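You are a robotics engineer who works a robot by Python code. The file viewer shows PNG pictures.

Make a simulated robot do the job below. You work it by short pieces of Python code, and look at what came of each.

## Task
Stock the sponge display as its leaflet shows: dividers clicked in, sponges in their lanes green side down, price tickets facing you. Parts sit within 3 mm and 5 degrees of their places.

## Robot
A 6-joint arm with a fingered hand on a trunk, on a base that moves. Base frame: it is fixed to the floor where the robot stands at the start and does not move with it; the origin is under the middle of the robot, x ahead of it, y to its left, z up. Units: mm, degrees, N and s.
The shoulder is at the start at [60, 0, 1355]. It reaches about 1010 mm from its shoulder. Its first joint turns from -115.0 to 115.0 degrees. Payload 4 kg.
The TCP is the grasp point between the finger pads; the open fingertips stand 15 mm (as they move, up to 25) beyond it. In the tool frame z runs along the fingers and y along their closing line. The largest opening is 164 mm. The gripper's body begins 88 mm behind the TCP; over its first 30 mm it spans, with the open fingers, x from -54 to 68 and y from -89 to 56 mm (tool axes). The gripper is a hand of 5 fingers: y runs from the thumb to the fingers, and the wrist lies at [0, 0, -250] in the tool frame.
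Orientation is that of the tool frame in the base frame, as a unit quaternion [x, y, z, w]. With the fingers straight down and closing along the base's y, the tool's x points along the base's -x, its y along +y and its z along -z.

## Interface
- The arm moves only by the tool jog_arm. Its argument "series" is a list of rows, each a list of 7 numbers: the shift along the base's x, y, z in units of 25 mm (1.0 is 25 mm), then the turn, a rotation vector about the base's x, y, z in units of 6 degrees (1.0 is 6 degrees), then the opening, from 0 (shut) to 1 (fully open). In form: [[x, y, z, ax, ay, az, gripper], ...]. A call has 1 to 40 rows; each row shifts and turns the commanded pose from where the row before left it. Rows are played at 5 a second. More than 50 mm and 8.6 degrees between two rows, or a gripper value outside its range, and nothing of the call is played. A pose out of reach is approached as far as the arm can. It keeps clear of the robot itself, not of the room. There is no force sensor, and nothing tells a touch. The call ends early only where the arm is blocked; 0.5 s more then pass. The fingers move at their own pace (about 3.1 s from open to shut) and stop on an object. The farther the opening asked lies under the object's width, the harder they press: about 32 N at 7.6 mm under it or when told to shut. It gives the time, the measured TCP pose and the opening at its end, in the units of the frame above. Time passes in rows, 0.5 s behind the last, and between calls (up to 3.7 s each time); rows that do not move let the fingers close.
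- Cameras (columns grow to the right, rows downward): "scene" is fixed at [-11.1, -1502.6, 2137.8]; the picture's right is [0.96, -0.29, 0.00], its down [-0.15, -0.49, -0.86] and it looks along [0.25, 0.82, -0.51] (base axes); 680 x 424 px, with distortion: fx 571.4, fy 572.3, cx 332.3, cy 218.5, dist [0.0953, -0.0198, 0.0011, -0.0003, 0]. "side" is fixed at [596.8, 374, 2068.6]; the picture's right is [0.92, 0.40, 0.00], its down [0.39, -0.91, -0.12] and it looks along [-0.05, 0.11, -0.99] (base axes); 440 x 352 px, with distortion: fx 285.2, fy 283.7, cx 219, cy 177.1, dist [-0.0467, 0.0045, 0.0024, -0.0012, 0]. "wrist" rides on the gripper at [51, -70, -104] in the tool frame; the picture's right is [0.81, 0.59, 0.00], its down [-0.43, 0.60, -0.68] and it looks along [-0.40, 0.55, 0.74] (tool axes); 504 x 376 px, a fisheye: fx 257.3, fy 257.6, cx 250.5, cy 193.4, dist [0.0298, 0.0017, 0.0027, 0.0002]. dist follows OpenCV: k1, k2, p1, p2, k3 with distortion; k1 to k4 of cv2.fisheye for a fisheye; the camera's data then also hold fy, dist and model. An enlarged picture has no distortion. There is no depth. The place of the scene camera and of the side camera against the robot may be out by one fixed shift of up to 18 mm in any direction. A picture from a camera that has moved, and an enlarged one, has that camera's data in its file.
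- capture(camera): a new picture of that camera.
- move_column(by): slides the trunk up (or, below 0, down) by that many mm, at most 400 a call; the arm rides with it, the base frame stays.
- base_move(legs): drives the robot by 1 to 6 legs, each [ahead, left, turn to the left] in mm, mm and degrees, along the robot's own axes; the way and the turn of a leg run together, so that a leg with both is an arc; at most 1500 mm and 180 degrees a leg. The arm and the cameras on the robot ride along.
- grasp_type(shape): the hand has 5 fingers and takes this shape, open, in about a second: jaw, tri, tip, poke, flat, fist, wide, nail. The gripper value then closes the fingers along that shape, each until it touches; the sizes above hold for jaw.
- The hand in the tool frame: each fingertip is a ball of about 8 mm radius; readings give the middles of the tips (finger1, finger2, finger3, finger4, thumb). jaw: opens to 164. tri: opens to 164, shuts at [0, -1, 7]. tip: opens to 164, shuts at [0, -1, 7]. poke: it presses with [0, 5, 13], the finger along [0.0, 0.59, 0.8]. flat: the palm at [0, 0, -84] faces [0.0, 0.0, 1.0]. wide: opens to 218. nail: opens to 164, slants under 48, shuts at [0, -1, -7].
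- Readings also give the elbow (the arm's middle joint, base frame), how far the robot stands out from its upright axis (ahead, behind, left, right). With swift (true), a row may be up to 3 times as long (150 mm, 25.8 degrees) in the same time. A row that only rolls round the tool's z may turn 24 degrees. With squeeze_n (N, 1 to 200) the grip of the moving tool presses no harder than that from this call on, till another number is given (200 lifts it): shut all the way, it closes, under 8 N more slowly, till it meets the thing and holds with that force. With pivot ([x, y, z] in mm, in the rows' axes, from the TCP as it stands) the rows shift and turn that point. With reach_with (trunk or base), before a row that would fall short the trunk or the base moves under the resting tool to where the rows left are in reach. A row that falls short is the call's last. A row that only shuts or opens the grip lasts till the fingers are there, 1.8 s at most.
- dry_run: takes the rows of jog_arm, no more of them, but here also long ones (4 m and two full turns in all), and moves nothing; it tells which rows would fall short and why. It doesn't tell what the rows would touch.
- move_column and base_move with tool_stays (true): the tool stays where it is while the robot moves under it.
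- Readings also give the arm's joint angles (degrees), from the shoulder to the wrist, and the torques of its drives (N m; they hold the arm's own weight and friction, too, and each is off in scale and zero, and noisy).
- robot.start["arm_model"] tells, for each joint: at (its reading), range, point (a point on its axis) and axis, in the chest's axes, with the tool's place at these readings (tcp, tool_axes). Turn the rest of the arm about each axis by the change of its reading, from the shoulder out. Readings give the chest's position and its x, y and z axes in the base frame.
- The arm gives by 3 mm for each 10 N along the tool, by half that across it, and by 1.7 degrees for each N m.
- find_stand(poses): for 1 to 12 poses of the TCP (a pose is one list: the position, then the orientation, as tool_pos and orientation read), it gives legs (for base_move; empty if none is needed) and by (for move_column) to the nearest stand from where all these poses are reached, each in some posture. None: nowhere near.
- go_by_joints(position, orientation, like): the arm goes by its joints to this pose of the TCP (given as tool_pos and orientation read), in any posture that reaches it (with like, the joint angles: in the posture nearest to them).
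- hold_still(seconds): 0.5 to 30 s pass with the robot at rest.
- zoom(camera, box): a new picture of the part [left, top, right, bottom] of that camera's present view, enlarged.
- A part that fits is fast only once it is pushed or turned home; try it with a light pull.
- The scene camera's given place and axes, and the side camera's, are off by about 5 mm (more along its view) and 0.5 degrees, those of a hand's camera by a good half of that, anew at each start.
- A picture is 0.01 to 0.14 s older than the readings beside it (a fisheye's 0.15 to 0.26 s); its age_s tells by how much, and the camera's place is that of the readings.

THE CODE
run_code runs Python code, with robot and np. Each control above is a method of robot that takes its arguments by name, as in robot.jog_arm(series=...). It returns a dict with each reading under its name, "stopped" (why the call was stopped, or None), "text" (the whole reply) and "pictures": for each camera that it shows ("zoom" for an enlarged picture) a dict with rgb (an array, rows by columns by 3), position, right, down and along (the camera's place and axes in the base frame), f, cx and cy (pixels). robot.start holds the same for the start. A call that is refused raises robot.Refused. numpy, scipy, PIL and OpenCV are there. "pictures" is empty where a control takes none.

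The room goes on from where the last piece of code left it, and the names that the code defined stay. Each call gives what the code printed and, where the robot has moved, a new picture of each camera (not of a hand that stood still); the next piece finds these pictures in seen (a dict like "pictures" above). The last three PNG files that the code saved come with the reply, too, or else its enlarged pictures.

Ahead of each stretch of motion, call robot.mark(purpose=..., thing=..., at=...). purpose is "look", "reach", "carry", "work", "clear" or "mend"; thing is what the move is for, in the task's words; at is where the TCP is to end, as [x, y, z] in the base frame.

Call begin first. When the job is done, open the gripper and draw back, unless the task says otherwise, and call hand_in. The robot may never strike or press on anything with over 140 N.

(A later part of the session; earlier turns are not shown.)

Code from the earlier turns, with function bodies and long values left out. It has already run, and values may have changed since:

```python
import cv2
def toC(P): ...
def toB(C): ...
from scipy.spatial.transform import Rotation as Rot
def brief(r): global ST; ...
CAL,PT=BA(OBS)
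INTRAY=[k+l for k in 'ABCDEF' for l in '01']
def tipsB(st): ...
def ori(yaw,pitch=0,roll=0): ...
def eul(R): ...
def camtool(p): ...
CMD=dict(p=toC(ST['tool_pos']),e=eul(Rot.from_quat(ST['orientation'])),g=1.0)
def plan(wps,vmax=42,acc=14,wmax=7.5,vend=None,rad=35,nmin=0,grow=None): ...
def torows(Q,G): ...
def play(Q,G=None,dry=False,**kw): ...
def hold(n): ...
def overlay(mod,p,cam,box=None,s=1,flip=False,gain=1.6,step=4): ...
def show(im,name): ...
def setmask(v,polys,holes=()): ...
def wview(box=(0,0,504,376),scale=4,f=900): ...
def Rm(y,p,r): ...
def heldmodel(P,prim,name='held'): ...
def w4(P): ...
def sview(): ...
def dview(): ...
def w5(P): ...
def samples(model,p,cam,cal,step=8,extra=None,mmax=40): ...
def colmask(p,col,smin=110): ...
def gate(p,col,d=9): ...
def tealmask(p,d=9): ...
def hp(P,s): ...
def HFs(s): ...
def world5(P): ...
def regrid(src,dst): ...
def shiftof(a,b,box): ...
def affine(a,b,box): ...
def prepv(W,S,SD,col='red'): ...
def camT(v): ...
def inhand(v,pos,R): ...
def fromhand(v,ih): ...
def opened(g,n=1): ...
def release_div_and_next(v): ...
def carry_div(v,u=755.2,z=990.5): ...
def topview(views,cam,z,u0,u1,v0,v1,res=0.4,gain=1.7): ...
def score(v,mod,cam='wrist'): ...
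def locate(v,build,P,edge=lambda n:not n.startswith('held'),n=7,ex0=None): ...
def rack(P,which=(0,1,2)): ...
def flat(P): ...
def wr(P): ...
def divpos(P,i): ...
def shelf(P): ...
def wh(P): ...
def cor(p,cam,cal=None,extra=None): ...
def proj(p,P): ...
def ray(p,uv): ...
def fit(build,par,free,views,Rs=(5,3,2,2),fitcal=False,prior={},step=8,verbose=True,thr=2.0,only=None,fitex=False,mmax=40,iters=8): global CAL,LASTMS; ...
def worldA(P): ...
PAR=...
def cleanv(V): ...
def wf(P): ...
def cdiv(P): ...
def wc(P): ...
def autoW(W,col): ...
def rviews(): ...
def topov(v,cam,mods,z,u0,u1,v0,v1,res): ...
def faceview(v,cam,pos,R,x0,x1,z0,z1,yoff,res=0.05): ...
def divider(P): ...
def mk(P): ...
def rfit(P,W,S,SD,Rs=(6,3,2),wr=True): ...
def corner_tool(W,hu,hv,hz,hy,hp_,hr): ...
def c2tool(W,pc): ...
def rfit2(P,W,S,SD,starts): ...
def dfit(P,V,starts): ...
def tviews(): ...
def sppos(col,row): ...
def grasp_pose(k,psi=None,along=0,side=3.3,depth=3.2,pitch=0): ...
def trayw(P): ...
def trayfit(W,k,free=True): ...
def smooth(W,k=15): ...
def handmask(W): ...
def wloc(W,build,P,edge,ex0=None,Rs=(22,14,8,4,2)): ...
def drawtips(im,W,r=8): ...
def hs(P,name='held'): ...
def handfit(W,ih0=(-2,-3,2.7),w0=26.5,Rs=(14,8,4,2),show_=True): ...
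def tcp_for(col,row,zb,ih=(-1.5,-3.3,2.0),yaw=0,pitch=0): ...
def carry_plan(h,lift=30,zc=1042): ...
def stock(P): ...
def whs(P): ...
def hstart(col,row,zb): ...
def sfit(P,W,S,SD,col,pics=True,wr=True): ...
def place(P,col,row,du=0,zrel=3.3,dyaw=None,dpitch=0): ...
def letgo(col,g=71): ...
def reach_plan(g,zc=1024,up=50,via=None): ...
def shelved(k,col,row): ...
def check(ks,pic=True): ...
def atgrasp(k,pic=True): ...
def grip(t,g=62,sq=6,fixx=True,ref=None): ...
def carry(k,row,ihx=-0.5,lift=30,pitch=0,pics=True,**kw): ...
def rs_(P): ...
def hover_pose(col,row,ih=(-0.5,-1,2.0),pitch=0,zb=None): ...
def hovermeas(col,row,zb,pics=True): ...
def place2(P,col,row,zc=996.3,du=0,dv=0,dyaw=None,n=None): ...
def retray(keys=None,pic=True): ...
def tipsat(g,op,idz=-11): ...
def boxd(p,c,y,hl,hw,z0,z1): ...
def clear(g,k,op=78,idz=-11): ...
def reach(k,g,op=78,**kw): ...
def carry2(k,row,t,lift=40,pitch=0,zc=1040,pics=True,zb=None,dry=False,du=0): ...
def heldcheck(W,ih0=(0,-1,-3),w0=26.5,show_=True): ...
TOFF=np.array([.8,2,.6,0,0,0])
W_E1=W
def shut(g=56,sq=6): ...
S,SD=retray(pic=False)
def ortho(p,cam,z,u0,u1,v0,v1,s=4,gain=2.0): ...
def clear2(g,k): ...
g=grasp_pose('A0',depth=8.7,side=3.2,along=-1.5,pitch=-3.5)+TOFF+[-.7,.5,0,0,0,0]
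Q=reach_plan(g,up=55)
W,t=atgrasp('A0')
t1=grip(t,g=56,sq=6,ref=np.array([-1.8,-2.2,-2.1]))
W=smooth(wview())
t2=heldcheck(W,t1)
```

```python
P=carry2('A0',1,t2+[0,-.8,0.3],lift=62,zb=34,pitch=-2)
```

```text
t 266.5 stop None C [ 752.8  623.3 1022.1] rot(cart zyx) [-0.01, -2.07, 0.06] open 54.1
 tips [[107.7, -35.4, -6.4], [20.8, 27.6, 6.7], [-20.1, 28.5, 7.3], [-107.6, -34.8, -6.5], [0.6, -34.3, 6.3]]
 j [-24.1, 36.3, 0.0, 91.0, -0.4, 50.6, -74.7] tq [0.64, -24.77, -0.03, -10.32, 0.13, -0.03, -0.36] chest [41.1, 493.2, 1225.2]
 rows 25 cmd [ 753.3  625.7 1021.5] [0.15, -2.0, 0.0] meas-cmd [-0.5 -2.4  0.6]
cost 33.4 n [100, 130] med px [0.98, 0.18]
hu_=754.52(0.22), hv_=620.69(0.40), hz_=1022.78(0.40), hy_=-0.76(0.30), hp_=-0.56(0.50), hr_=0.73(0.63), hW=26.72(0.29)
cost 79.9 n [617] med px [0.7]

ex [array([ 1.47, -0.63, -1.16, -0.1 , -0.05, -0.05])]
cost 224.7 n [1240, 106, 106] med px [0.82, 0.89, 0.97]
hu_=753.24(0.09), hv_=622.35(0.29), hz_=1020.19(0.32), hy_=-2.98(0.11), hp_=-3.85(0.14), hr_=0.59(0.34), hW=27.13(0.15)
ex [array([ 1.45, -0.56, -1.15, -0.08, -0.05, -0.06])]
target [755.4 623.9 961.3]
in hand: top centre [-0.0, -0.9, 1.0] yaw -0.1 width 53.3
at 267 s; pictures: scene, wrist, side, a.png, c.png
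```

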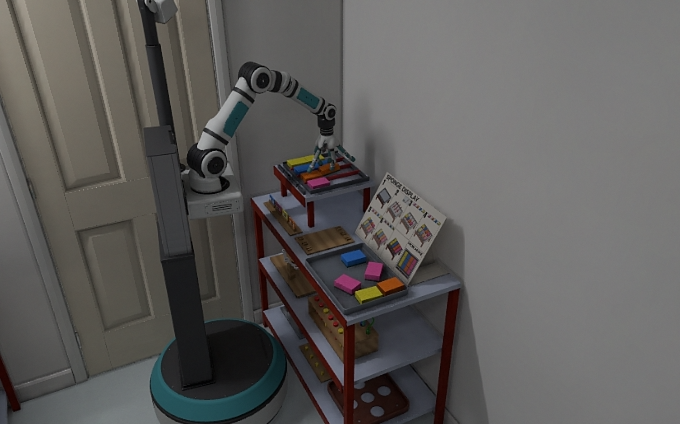

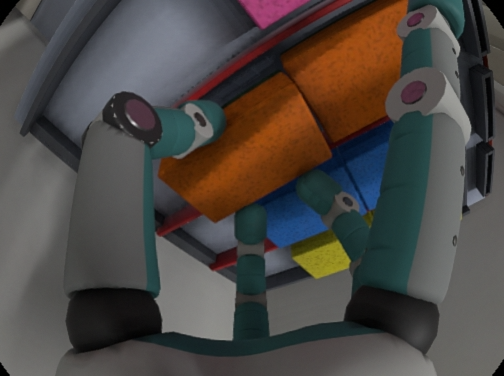

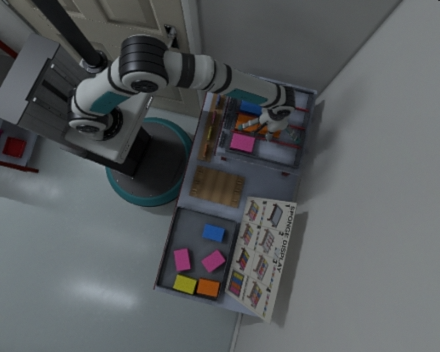

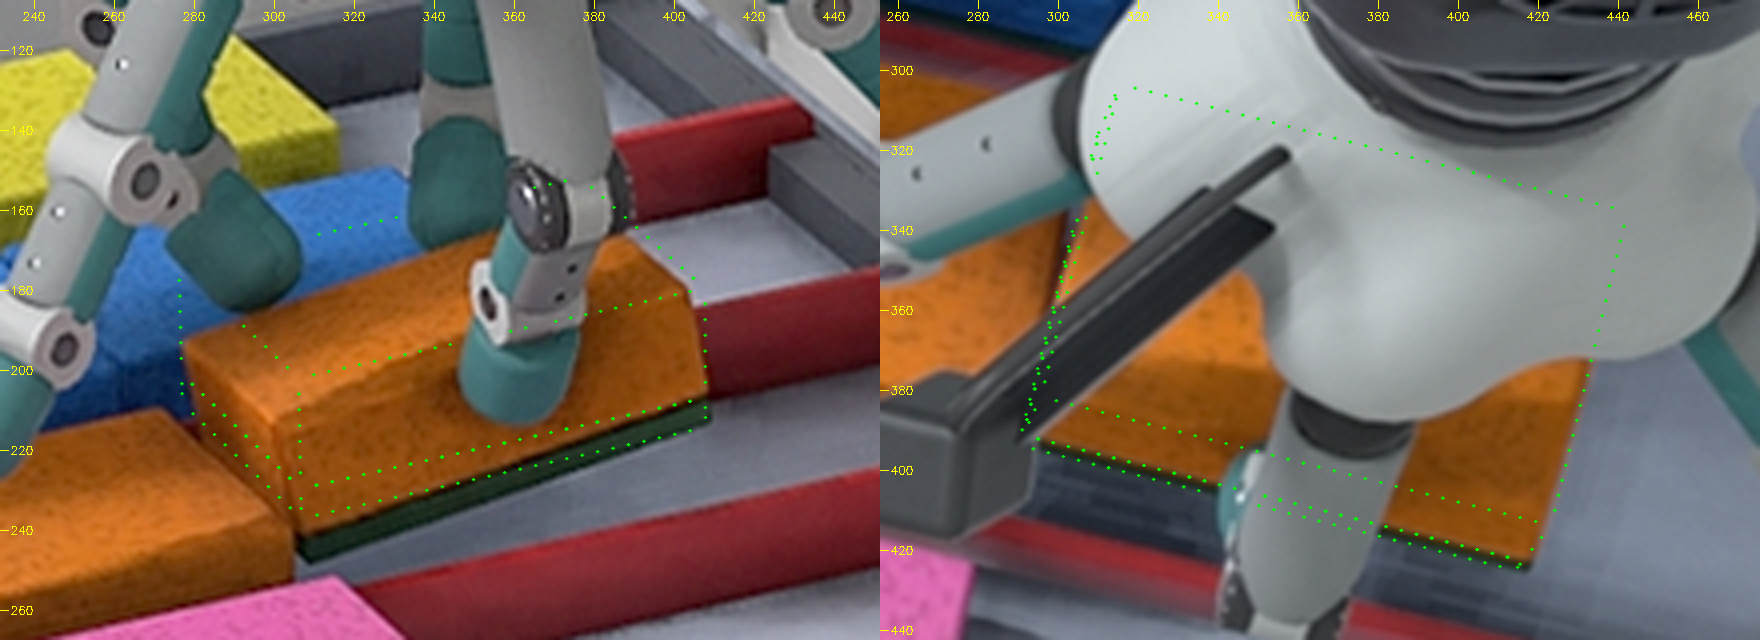

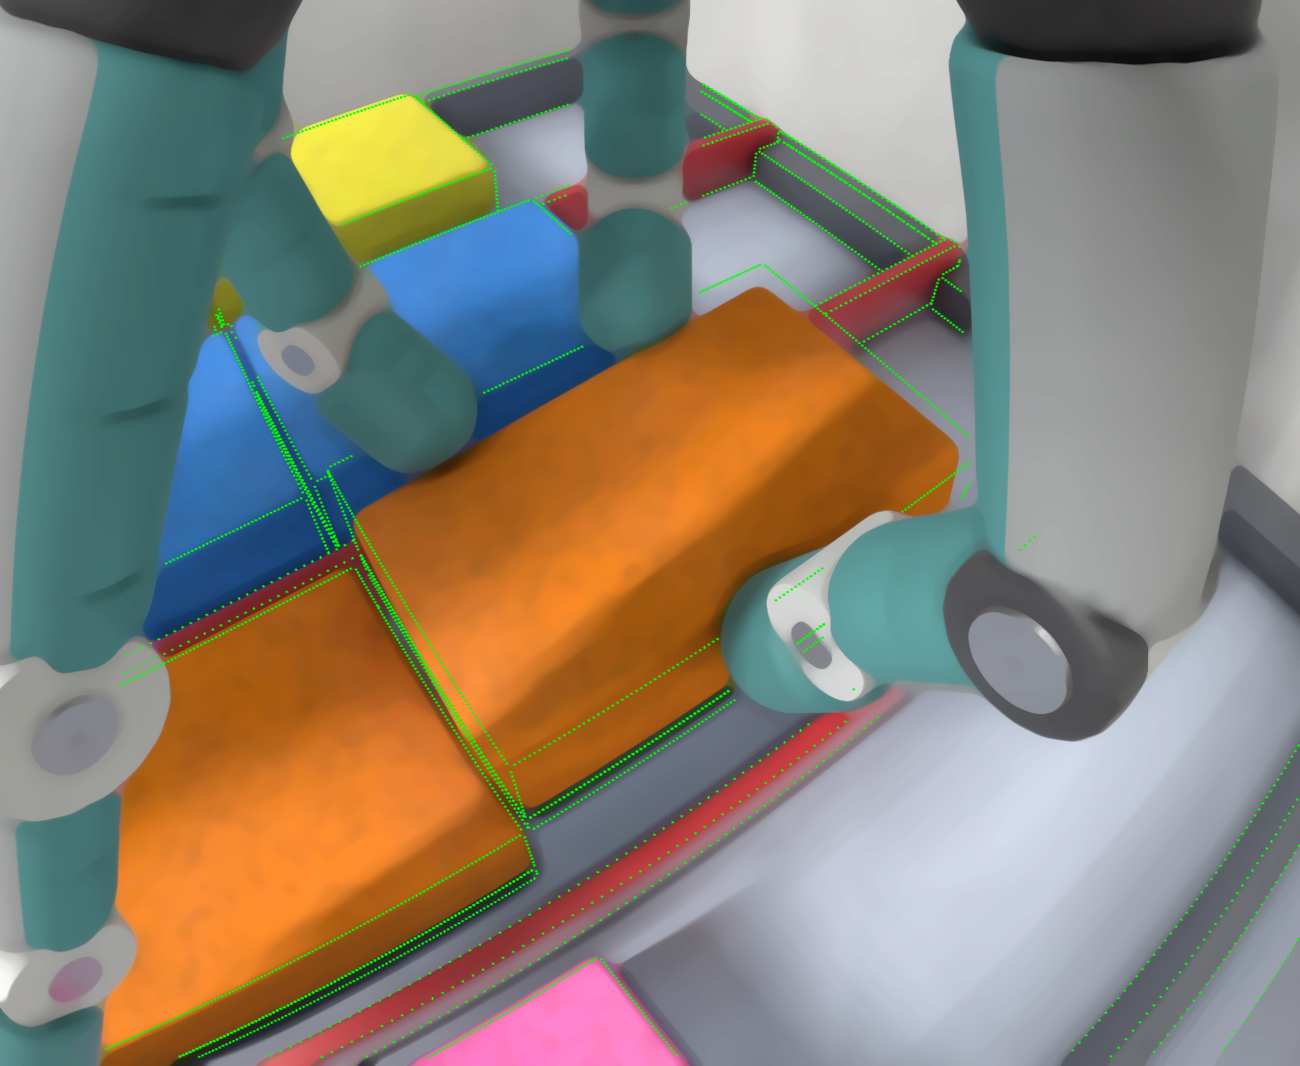

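```python
W=smooth(wview()); S,SD=sview(),dview()
for p in (S,SD):
    p.pop('gate',None); p['edge']=lambda n:n.startswith('held'); p['mask']=tealmask(p,7)
V=[(S,'scene'),(SD,'side')]
P0=dict(P); P0.update(hu_=753,hv_=624,hz_=1018,hy_=0,hp_=-7,hr_=-5,hW=26.5)
wloc(W,whs,P0,lambda n:not n.startswith('held'),Rs=(14,8,4,2)); W['edge']=lambda n:n.startswith('held')
P1=fit(whs,P0,HFs('_')+['hW'],V,Rs=(6,4,3,2),step=5,prior={'hW':.6})
P2=fit(whs,P1,HFs('_')+['hW'],V+[(W,'wrist')],Rs=(5,3,2),step=5,prior={'hW':.6})
def showfit(P,W,S,SD):
    m=whs(P); c=np.array([P['hu_'],P['hv_'],P['hz_']-10]); ims=[]
    for p,cam in [(S,'scene'),(SD,'side')]:
        x,y=proj(cor(p,cam,CAL),toB(c)[None])[0][0].astype(int); x=int(np.clip(x,110,p['rgb'].shape[1]-110)); y=int(np.clip(y,80,p['rgb'].shape[0]-80))
        ims.append(overlay(m,p,cam,(x-110,y-80,x+110,y+80),4))
    show(np.hstack(ims),'a.png'); show(overlay(m,W,'wrist',(250,250,1550,1316),1,True),'c.png')
showfit(P2,W,S,SD)
print(np.round(toC(whs(P2)['heldg'][0]),1))
```

```text
cost 81.7 n [626] med px [0.71]

ex [array([ 1.46, -0.62, -1.16, -0.09, -0.05, -0.05])]
cost 30.4 n [156, 155] med px [0.17, 0.31]
hu_=754.86(0.19), hv_=625.27(0.41), hz_=1013.66(0.27), hy_=-3.48(0.30), hp_=-9.55(0.36), hr_=-6.37(0.52), hW=26.69(0.31)
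cost 87.5 n [138, 152, 414] med px [0.2, 1.26, 0.33]
hu_=753.50(0.05), hv_=623.63(0.11), hz_=1014.47(0.12), hy_=-3.46(0.11), hp_=-9.44(0.18), hr_=-3.43(0.20), hW=25.09(0.06)
[[ 715.   599.1  980.5]
 [ 714.1  599.6  986.6]
 [ 718.6  649.1  977.6]
 [ 717.6  649.5  983.7]
 [ 797.7  594.1  994.3]
 [ 796.7  594.6 1000.4]
 [ 801.2  644.1  991.3]
 [ 800.2  644.5  997.4]]
at 267 s; pictures: a.png, c.png
```

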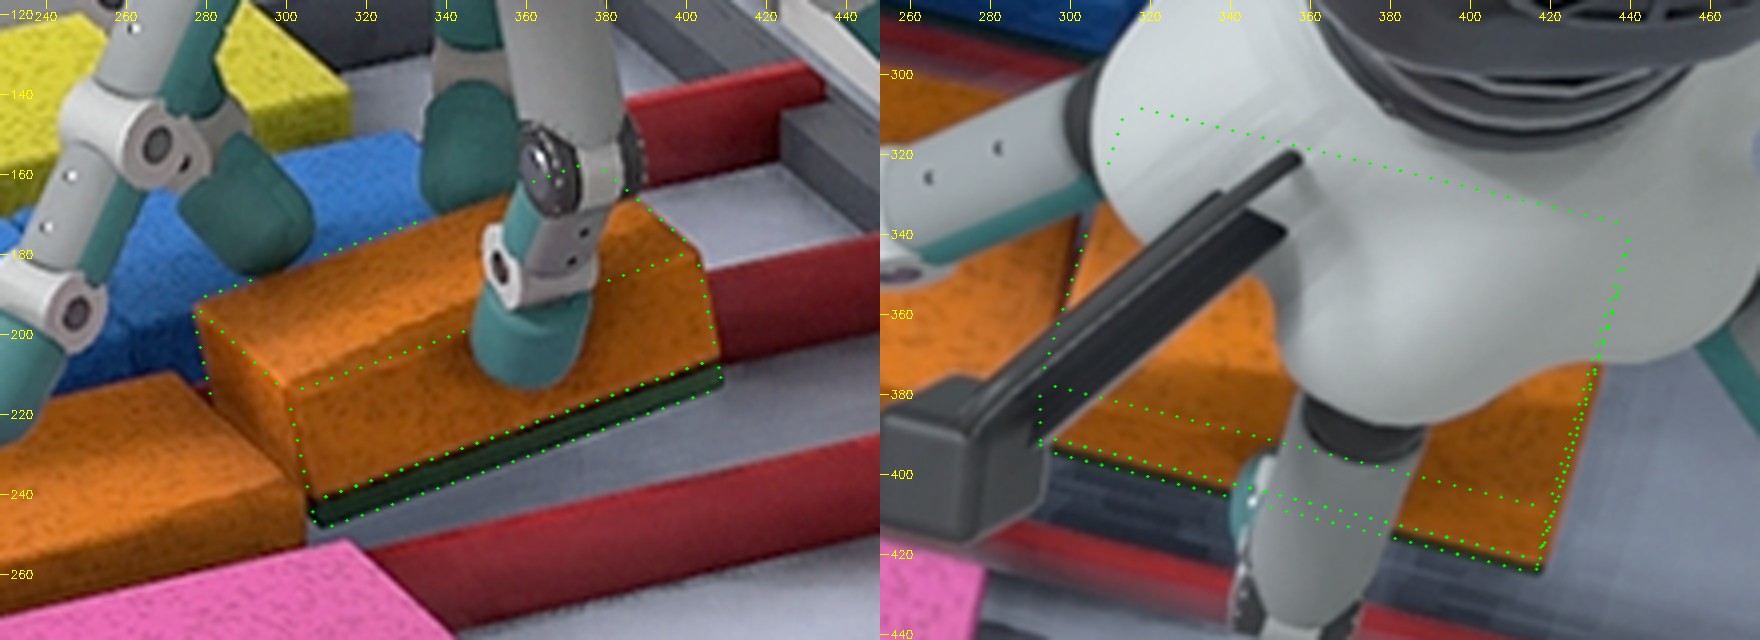

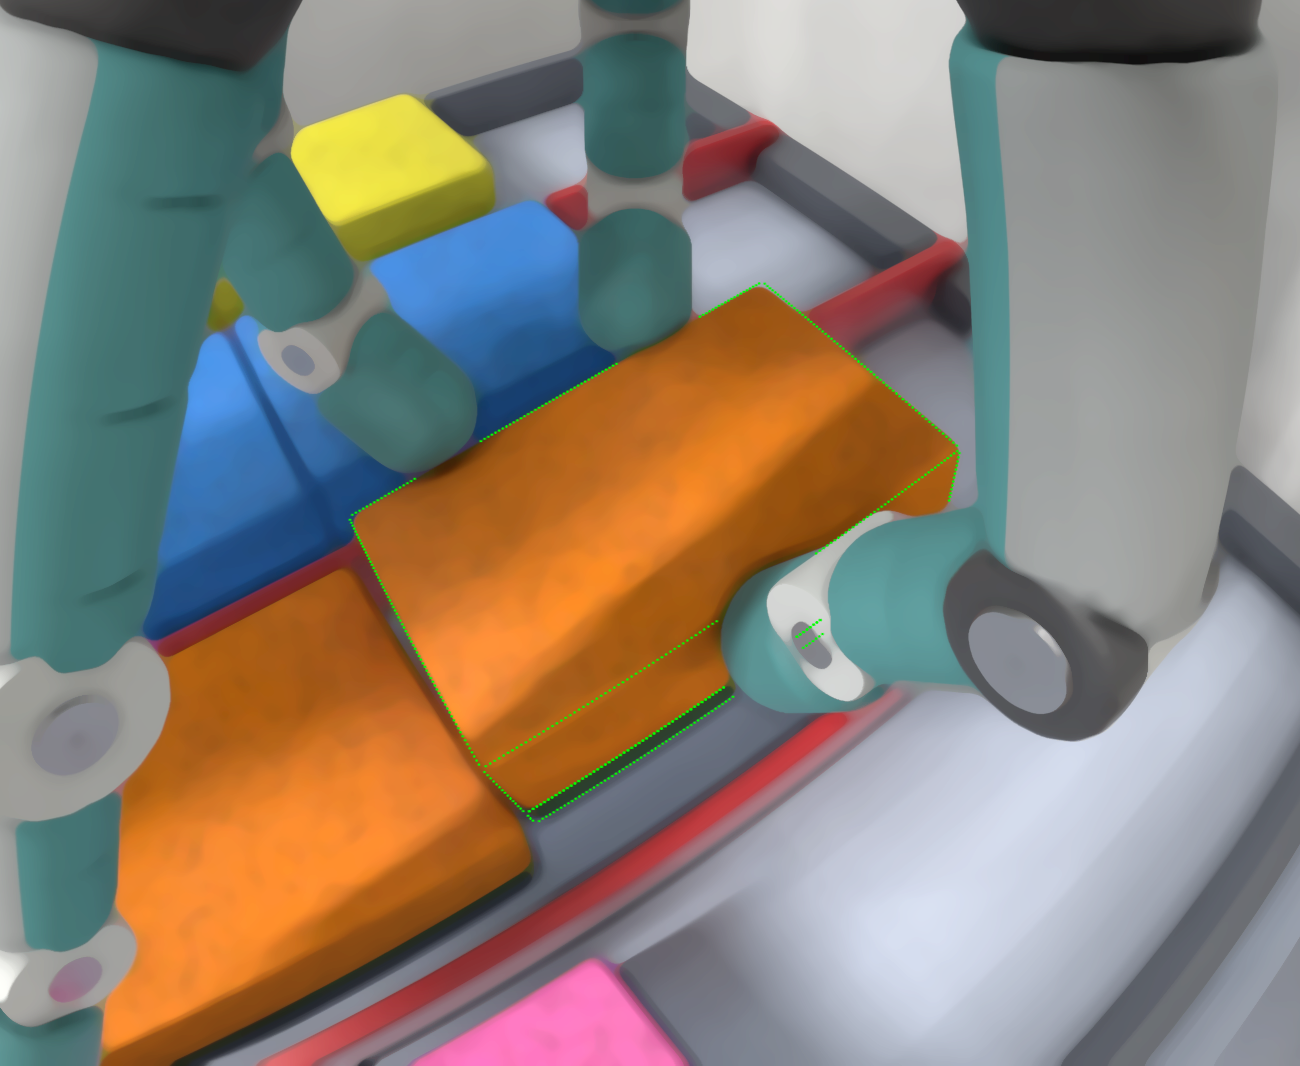

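```python
def place3(top,es,col,row,de,du=0,dv=0,zb=2.3,n=6,dry=False):
    a=np.r_[CMD['p'],CMD['e']]; Rs=Rm(*es); mid=np.array(top)-Rs@[0,0,14.5]; tgt=sppos(col,row)+[du,dv,14.5+zb]
    s=np.array([.03,.15,.42,.72,.93,1.]); l=np.array([.3,.75,1,1,1,1]); Q=[]
    for si,li in zip(s,l):
        e=a[3:]+np.array(de)*li; dR=Rm(*e)@Rm(*a[3:]).T; m=mid+(tgt-mid)*[li,li,si]
        Q.append(np.r_[m-dR@(mid-a[:3]),e])
    Q=np.array(Q); print(np.round(Q,1)); print('final sponge tilt',np.round(Rot.from_matrix(dR@Rs).as_euler('ZYX',degrees=True),1))
    print('tips',np.round(Q[-1,:3]+(np.array(ST['fingertips'])*[-1,1,-1])@Rm(*Q[-1,3:]).T,1))
    if dry: return Q
    robot.mark(purpose='carry',thing=col+' sponge',at=toB(Q[-1,:3]).tolist()); return play(Q)
top=[754.4,624.6,1014]; es=(-3.47,-9.5,-5.2)
Q=place3(top,es,'orange',1,(3.2,8,2.5),du=0.4,zb=2.8,dry=True)
```

```text
[[ 753.9  625.6 1021.     1.1    0.4    0.8]
 [ 754.9  625.5 1018.6    2.6    4.     1.9]
 [ 755.4  625.5 1012.9    3.4    6.     2.5]
 [ 755.4  625.5 1006.6    3.4    6.     2.5]
 [ 755.4  625.5 1002.1    3.4    6.     2.5]
 [ 755.4  625.5 1000.6    3.4    6.     2.5]]
final sponge tilt [-0.5 -1.4 -3.2]
tips [[ 651.1  583.7 1016.7]
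 [ 732.6  652.1  997.3]
 [ 773.1  655.4  992.5]
 [ 864.8  596.8  994.3]
 [ 756.   591.5  992.9]]
at 267 s; pictures: none, as the robot has not moved
```

```python
r=place3(top,es,'orange',1,(3.2,8,2.5),du=0.4,zb=2.6)
r=letgo('orange',g=70)
shelved('A0','orange',1)
S,SD=check(['A0'])
W=smooth(wview()); wloc(W,stock,PAR,lambda n:True,Rs=(10,6,3,2)); show(overlay(stock(PAR),W,'wrist',(250,250,1550,1316),.9,True),'c.png')
show(overlay(stock(PAR),S,'scene',None,2),'a.png')
```

```text
[[ 753.9  625.6 1021.     1.1    0.4    0.8]
 [ 754.9  625.5 1018.6    2.6    4.     1.9]
 [ 755.4  625.5 1012.8    3.4    6.     2.5]
 [ 755.4  625.5 1006.4    3.4    6.     2.5]
 [ 755.4  625.5 1001.9    3.4    6.     2.5]
 [ 755.4  625.5 1000.4    3.4    6.     2.5]]
final sponge tilt [-0.5 -1.4 -3.2]
tips [[ 651.1  583.7 1016.5]
 [ 732.6  652.1  997.1]
 [ 773.1  655.4  992.3]
 [ 864.8  596.8  994.1]
 [ 756.   591.5  992.7]]
t 268.2 stop None C [756.3 623.3 999.6] rot(cart zyx) [3.14, 6.18, 2.52] open 52.3
 tips [[107.7, -35.4, -6.4], [20.0, 28.8, 6.5], [-20.1, 28.5, 7.3], [-107.6, -34.8, -6.5], [-0.2, -34.0, 7.4]]
 j [-22.4, 43.1, 0.0, 82.9, 4.2, 59.5, -81.9] tq [-0.15, -25.84, 0.35, -10.11, 0.16, 0.1, -0.32] chest [41.3, 493.1, 1225.2]
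 rows 6 cmd [ 755.4  625.5 1000.4] [3.35, 6.0, 2.5] meas-cmd [ 0.9 -2.2 -0.8]
t 269.7 stop None C [756.3 623.4 999.5] rot(cart zyx) [3.14, 6.18, 2.52] open 69.0
 tips [[111.5, -36.2, -10.2], [26.0, 35.8, 6.8], [-24.6, 35.2, 6.8], [-109.1, -35.4, -8.2], [0.1, -43.1, 7.2]]
 j [-22.4, 43.1, 0.0, 82.9, 4.2, 59.5, -81.9] tq [0.29, -26.43, 0.12, -9.89, 0.11, 0.06, -0.34] chest [41.3, 493.2, 1225.2]
 rows 1 cmd [ 755.4  625.5 1000.4] [3.35, 6.0, 2.5] meas-cmd [ 0.9 -2.1 -0.9]
A0 ('orange', 1) du -0.3 dv 0.0 dyaw 1.1
cost 129.5 n [715] med px [1.04]

ex [array([ 1.29, -1.09, -0.26, -0.12, -0.43, -0.33])]
at 270 s; pictures: scene, wrist, side, b.png, c.png, a.png
```

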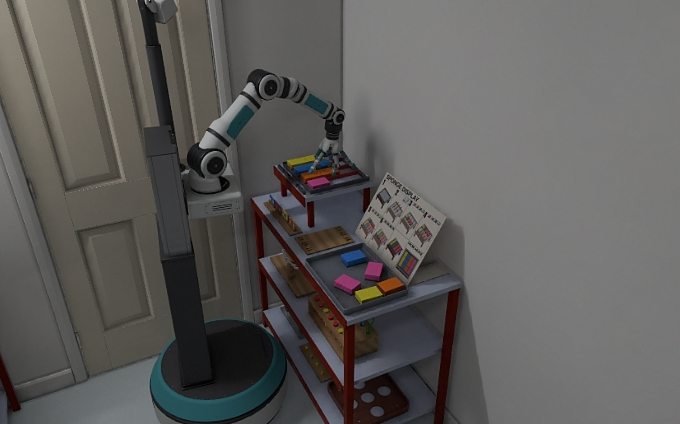

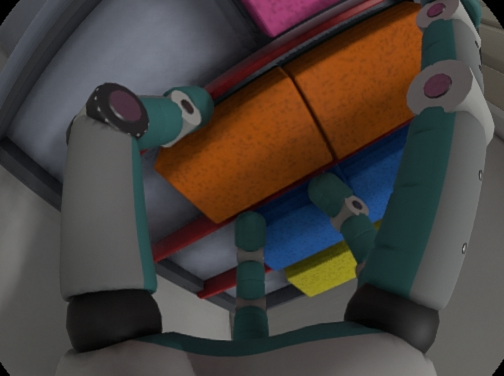

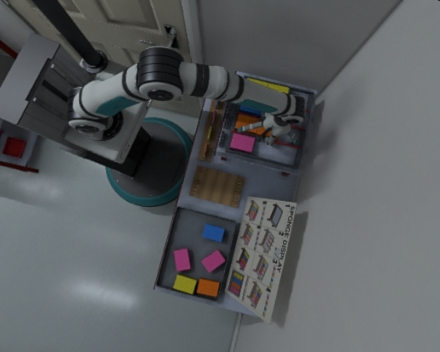

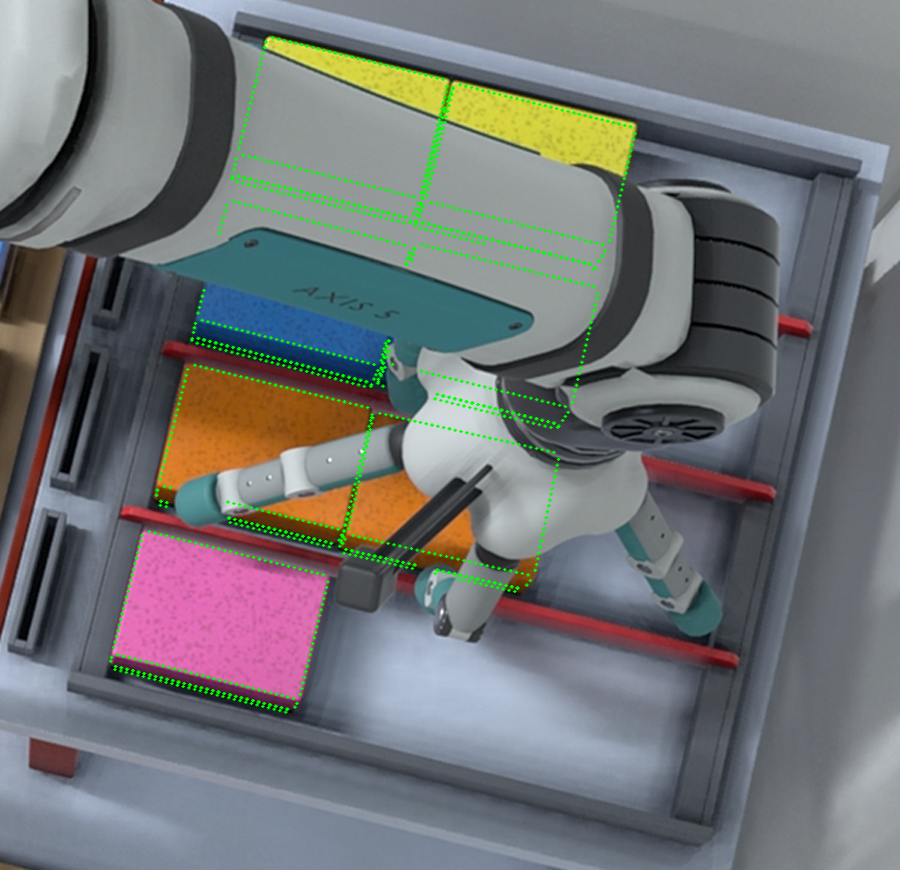

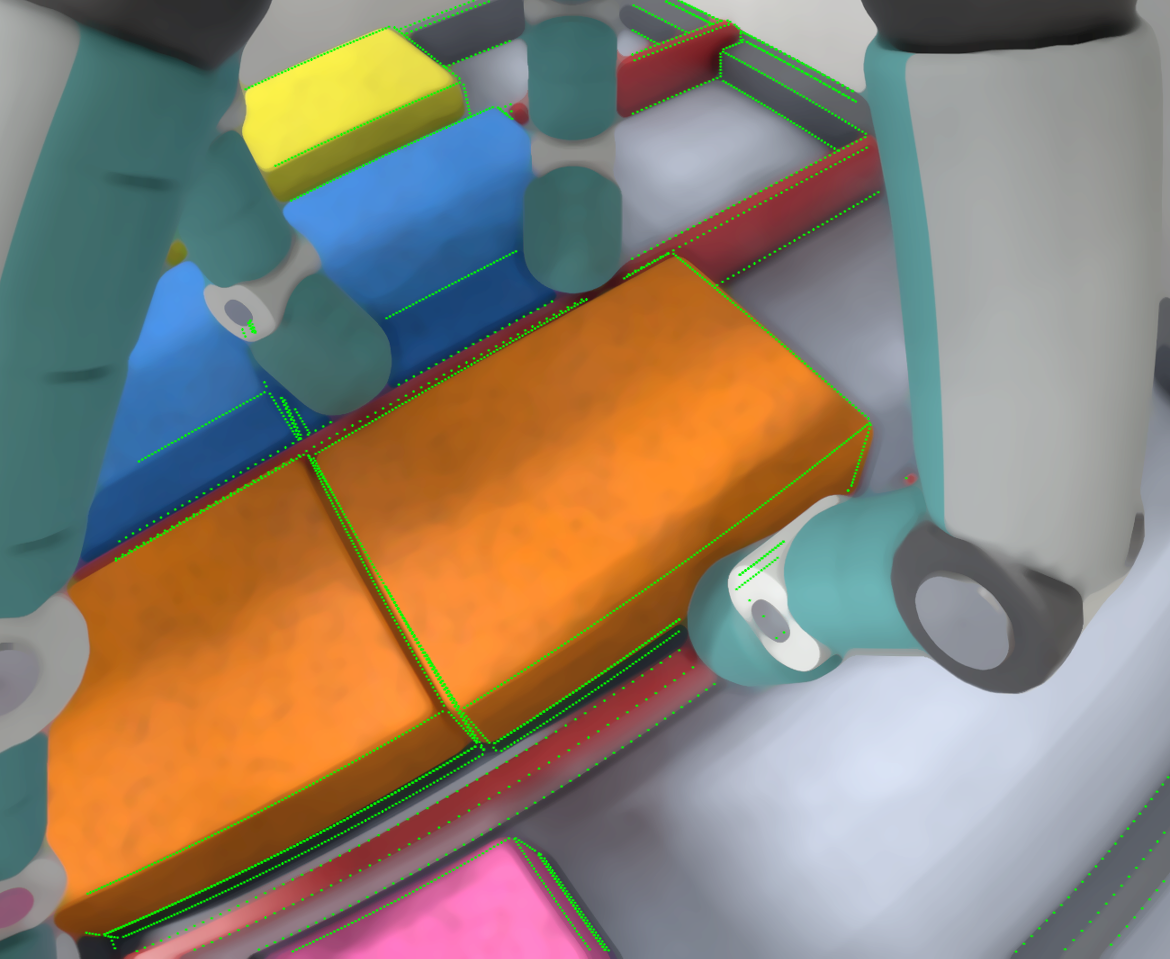

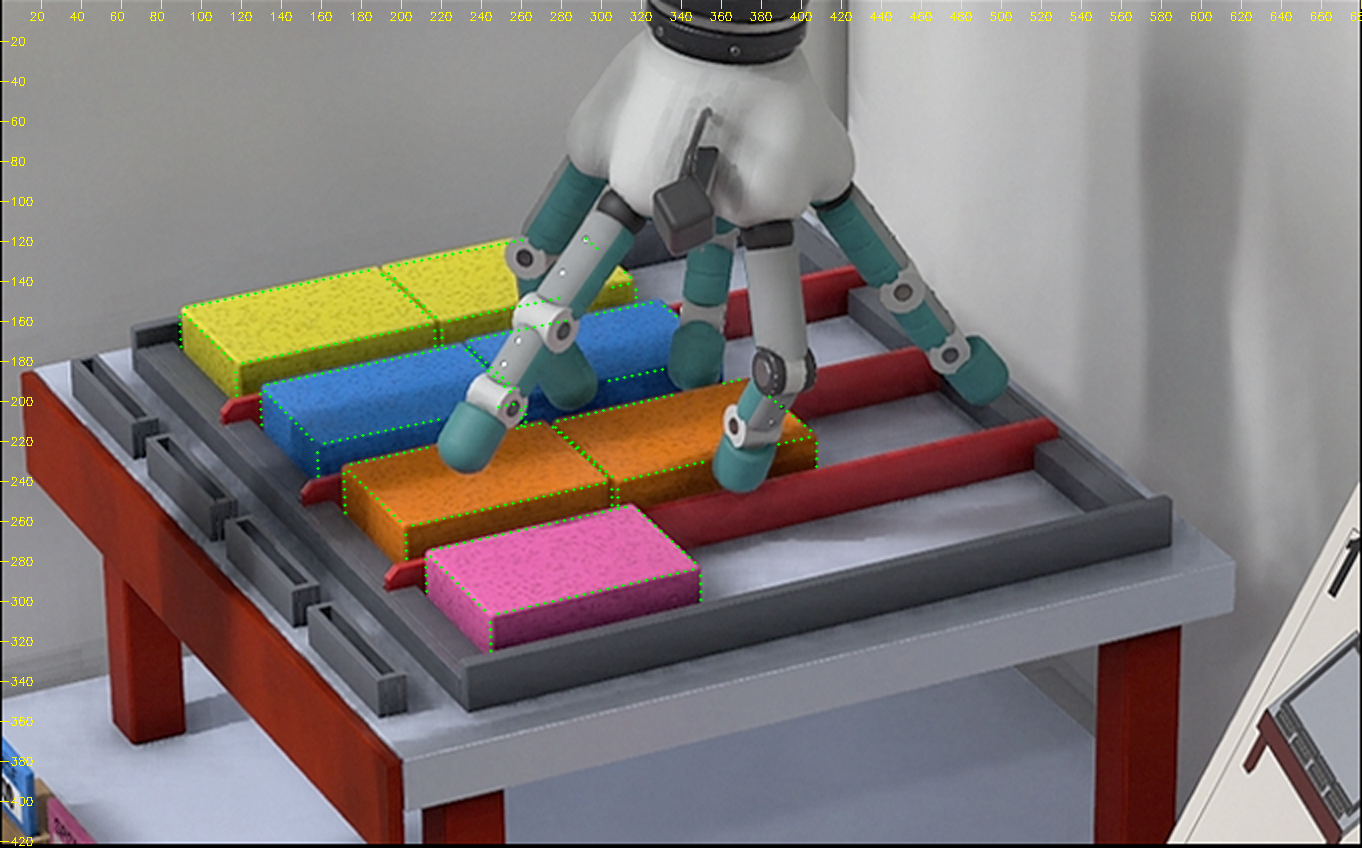

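```python
S,SD=retray(pic=False)
g=grasp_pose('C0',depth=9.3,side=3.0,along=1.5,pitch=-3)+TOFF+[0,0,0,-1.5,0,0]; print(g); clear2(g,'C0')
Q=reach_plan(g,up=55); print(np.round(Q)); play(Q,dry=True)
```

```text
B0 blue [646.5, 172.9, -1.5] d [-2.3, -0.4, 0.1]
C0 pink [542.4, 33.4, 113.6] d [0.0, -0.0, 0.0]
D0 pink [670.7, 58.9, 49.5] d [0.0, 0.0, 0.0]
E0 yellow [578.7, -60.7, -4.1] d [-0.0, 0.0, 0.0]
F0 orange [675.9, -51.3, 2.1] d [-0.0, -0.0, 0.1]
[546.5  35.2 833.7 -67.9  -3.    0. ]
   thumb [502.  15. 827.] [('C0', 7.4), ('wu-', 31.3), ('E0', 49.6)]
   f+ [571.  73. 825.] [('C0', 5.2), ('D0', 49.9), ('B0', 71.7)]
   f- [592.  22. 828.] [('C0', 3.8), ('D0', 30.5), ('E0', 46.4)]
   idle+ [470. 124. 838.] [('wu-', 2.8), ('C0', 61.9), ('wv+', 112.4)]
   idle- [554. -83. 850.] [('E0', 6.0), ('wv-', 16.7), ('C0', 63.6)]
   crept [476. 116. 829.] [('wu-', 4.7), ('C0', 52.3)]
   crept [553. -74. 840.] [('E0', -4.1), ('wv-', 18.3)]
[[ 755.  625. 1010.    3.    6.    2.]
 [ 751.  613. 1023.    2.    6.    2.]
 [ 740.  582. 1024.   -2.    5.    2.]
 [ 726.  543. 1024.   -7.    5.    2.]
 [ 712.  503. 1024.  -11.    4.    2.]
 [ 698.  464. 1023.  -16.    4.    2.]
 [ 684.  425. 1019.  -21.    3.    2.]
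 [ 671.  386. 1013.  -26.    2.    1.]
 [ 657.  347. 1005.  -30.    2.    1.]
 [ 643.  309.  994.  -35.    1.    1.]
 [ 630.  272.  982.  -39.    1.    1.]
 [ 617.  234.  970.  -44.    0.    1.]
 [ 604.  196.  958.  -48.   -1.    1.]
 [ 590.  159.  945.  -53.   -1.    1.]
 [ 577.  121.  933.  -58.   -2.    0.]
 [ 564.   85.  921.  -62.   -2.    0.]
 [ 553.   54.  910.  -66.   -3.    0.]
 [ 547.   38.  888.  -68.   -3.    0.]
 [ 547.   35.  866.  -68.   -3.    0.]
 [ 547.   35.  849.  -68.   -3.    0.]
 [ 547.   35.  838.  -68.   -3.    0.]
 [ 547.   35.  834.  -68.   -3.    0.]]
22 every row is in reach
fingertips at the last pose, as now bent (base frame): [[445.0, 198.0, 838.0], [551.0, 160.0, 825.0], [577.0, 117.0, 828.0], [560.0, 9.0, 847.0], [497.0, 98.0, 826.0]]
at 270 s; pictures: scene, wrist, side, 2756_zoom.png, 2757_zoom.png, 2758_zoom.png
```

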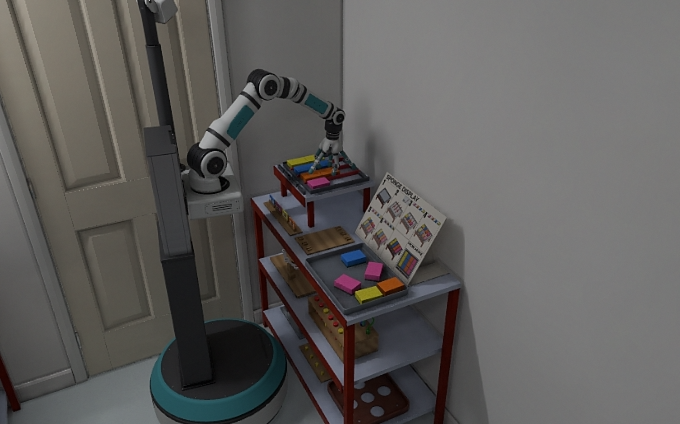

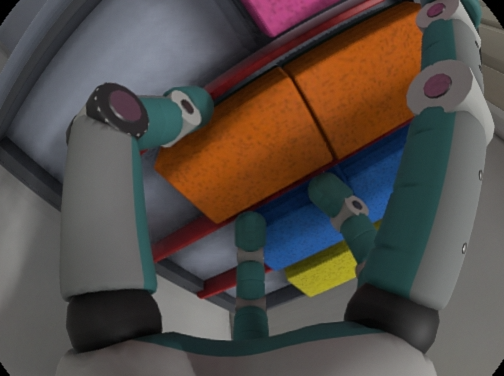

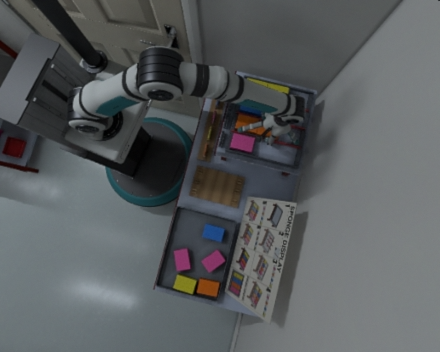

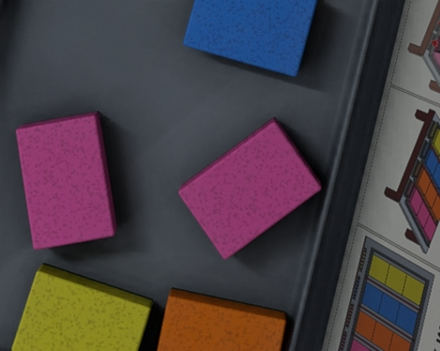

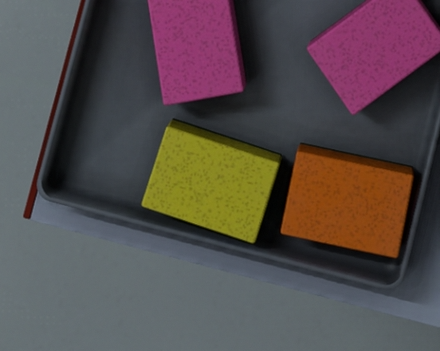

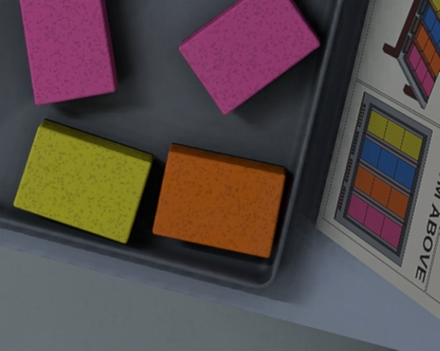

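```python
r=reach('C0',g,op=80,up=55)
W,t=atgrasp('C0')
```

```text
t 275.2 stop None C [546.4  32.6 833.8] rot(cart zyx) [-68.03, -2.86, 0.29] open 79.0
 tips [[111.5, -36.2, -10.2], [28.0, 38.7, 8.0], [-28.4, 39.4, 6.8], [-107.8, -34.8, -5.7], [0.2, -48.3, 6.8]]
 j [40.4, 53.4, 0.0, 94.0, -1.2, 29.7, -70.5] tq [0.3, -26.78, 0.26, -7.46, -0.01, -0.19, -0.32] chest [40.5, 490.3, 1225.2]
 rows 23 cmd [546.5  35.2 833.7] [-67.9, -3.0, 0.0] meas-cmd [-0.2 -2.6  0.1]
cost 84.1 n [674] med px [0.79]

ex [array([ 1.64, -1.74, -0.98,  0.13,  0.05, -0.06])]
sponge top centre in tool [-0.3 -0.2 -2.3]
at 275 s; pictures: scene, wrist, side, c.png
```

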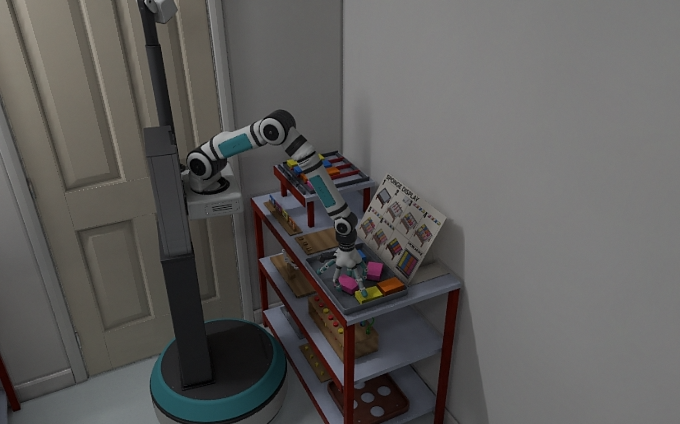

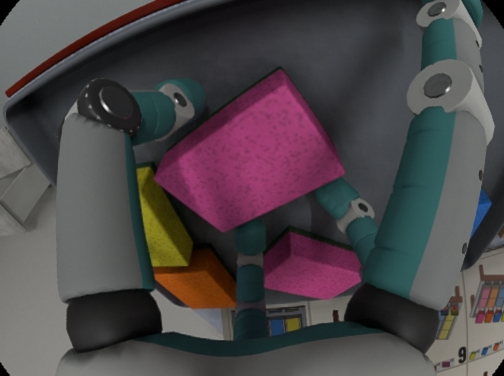

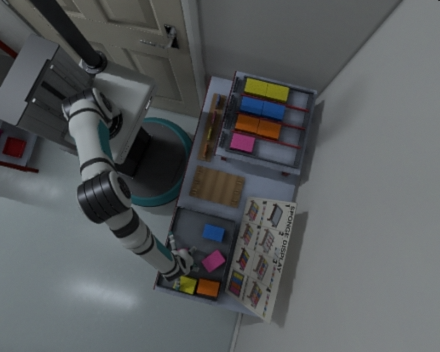

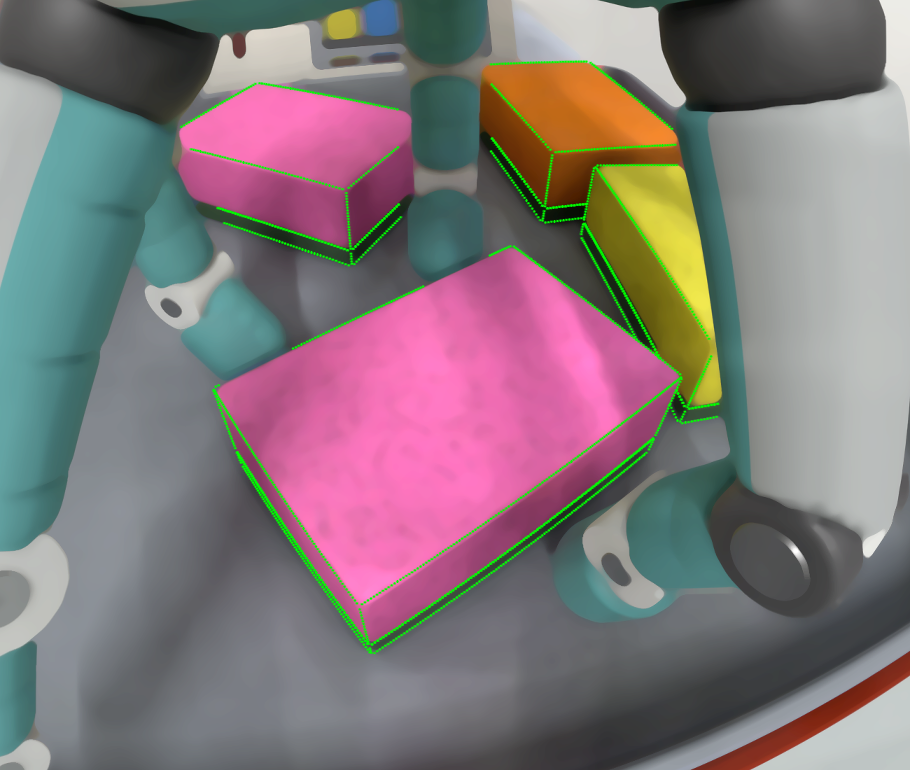

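```python
t1=grip(t,g=50,sq=6,ref=np.array([-0.3,-1.6,-2.3]))
W=smooth(wview()); t2=heldcheck(W,t1)
```

```text
t 276.9 stop None C [548.5  32.4 833.4] rot(cart zyx) [-68.03, -2.96, 0.35] open 59.0
 tips [[104.5, -33.4, -3.0], [21.8, 29.2, 5.7], [-20.8, 30.0, 6.3], [-104.2, -34.1, -2.8], [0.2, -35.9, 5.6]]
 j [40.3, 53.5, 0.0, 93.9, -1.2, 29.7, -70.3] tq [-0.23, -25.91, 0.16, -6.81, 0.0, -0.02, -0.31] chest [40.4, 490.3, 1225.2]
 rows 2 cmd [547.8  35.8 833.7] [-67.9, -3.0, 0.0] meas-cmd [ 0.7 -3.4 -0.3]
in hand: top centre [-1.2, -1.4, -3.9] yaw 1.0 width 51.0
at 277 s; pictures: scene, wrist, side, c.png
```

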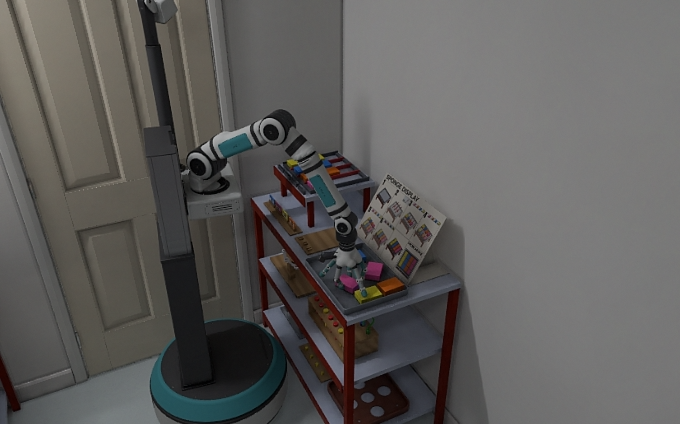

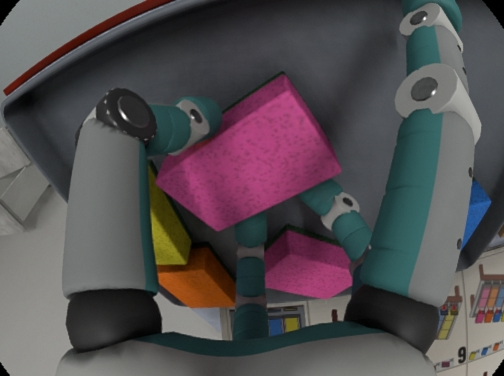

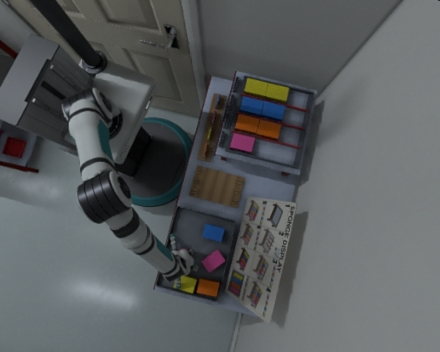

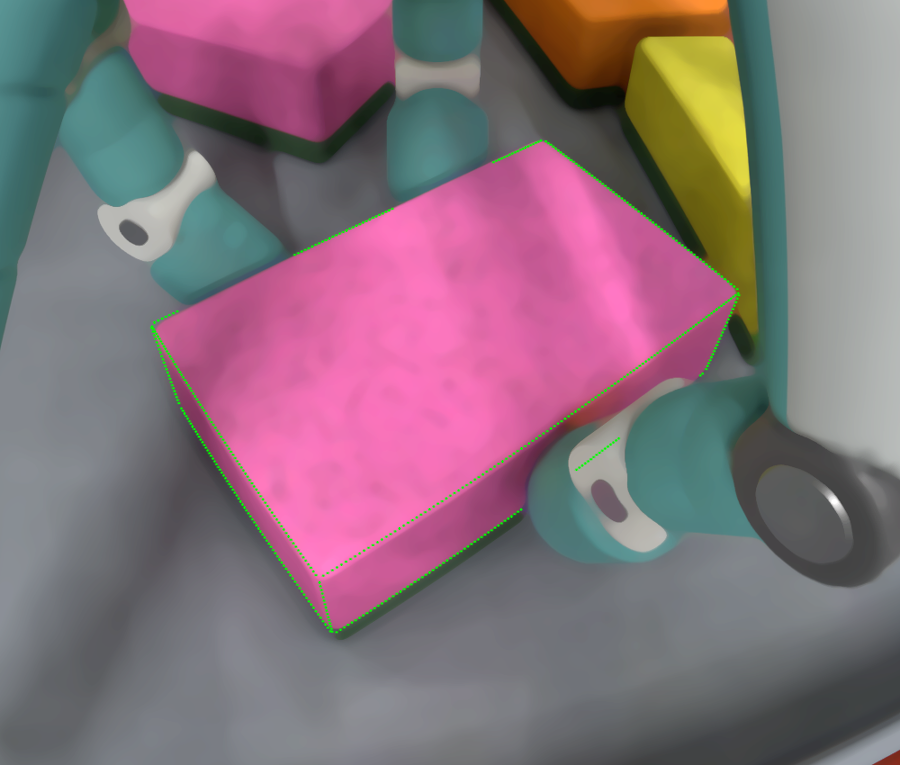

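```python
def hstart(col,row,zb):
    P=dict(PAR); c=sppos(col,row)+[0,0,zb+PAR['sh']]; P.update(zip(HFs('_'),np.r_[c,0,HP0,0])); P['hW']=25.8; return P
HP0=2
P=carry2('C0',1,t2+[0,-.3,0.3],lift=62,zb=35,pitch=-1)
```

```text
t 283.3 stop None C [ 751.8  544.2 1022.5] rot(cart zyx) [-0.13, -0.95, 0.38] open 49.6
 tips [[111.0, -35.2, -9.9], [18.8, 25.9, 7.5], [-19.4, 25.7, 5.9], [-106.6, -35.5, -5.9], [-0.5, -33.0, 5.7]]
 j [-16.4, 34.6, 0.0, 93.8, 0.4, 50.5, -82.7] tq [0.11, -24.4, 0.01, -9.87, 0.11, -0.11, -0.38] chest [41.1, 492.7, 1225.1]
 rows 26 cmd [ 752.6  547.6 1022. ] [0.15, -1.0, 0.0] meas-cmd [-0.8 -3.4  0.5]
cost 36.9 n [159, 176] med px [0.2, 0.31]
hu_=752.84(0.15), hv_=543.48(0.25), hz_=1024.82(0.21), hy_=0.32(0.27), hp_=0.58(0.30), hr_=-0.37(0.43), hW=25.01(0.17)
cost 78.1 n [619] med px [0.71]

ex [array([ 2.42, -1.97, -1.08, -0.29, -0.45, -0.07])]
cost 193.1 n [1148, 160, 177] med px [0.67, 0.35, 0.8]
hu_=752.24(0.11), hv_=543.45(0.12), hz_=1025.18(0.12), hy_=0.65(0.13), hp_=0.92(0.19), hr_=0.29(0.20), hW=25.57(0.06)
ex [array([ 2.04, -1.42, -1.04, -0.2 , -0.4 , -0.11])]
target [755.2 545.4 961.3]
in hand: top centre [1.4, -2.7, -4.8] yaw 0.1 width 50.2
at 283 s; pictures: scene, wrist, side, a.png, c.png
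```

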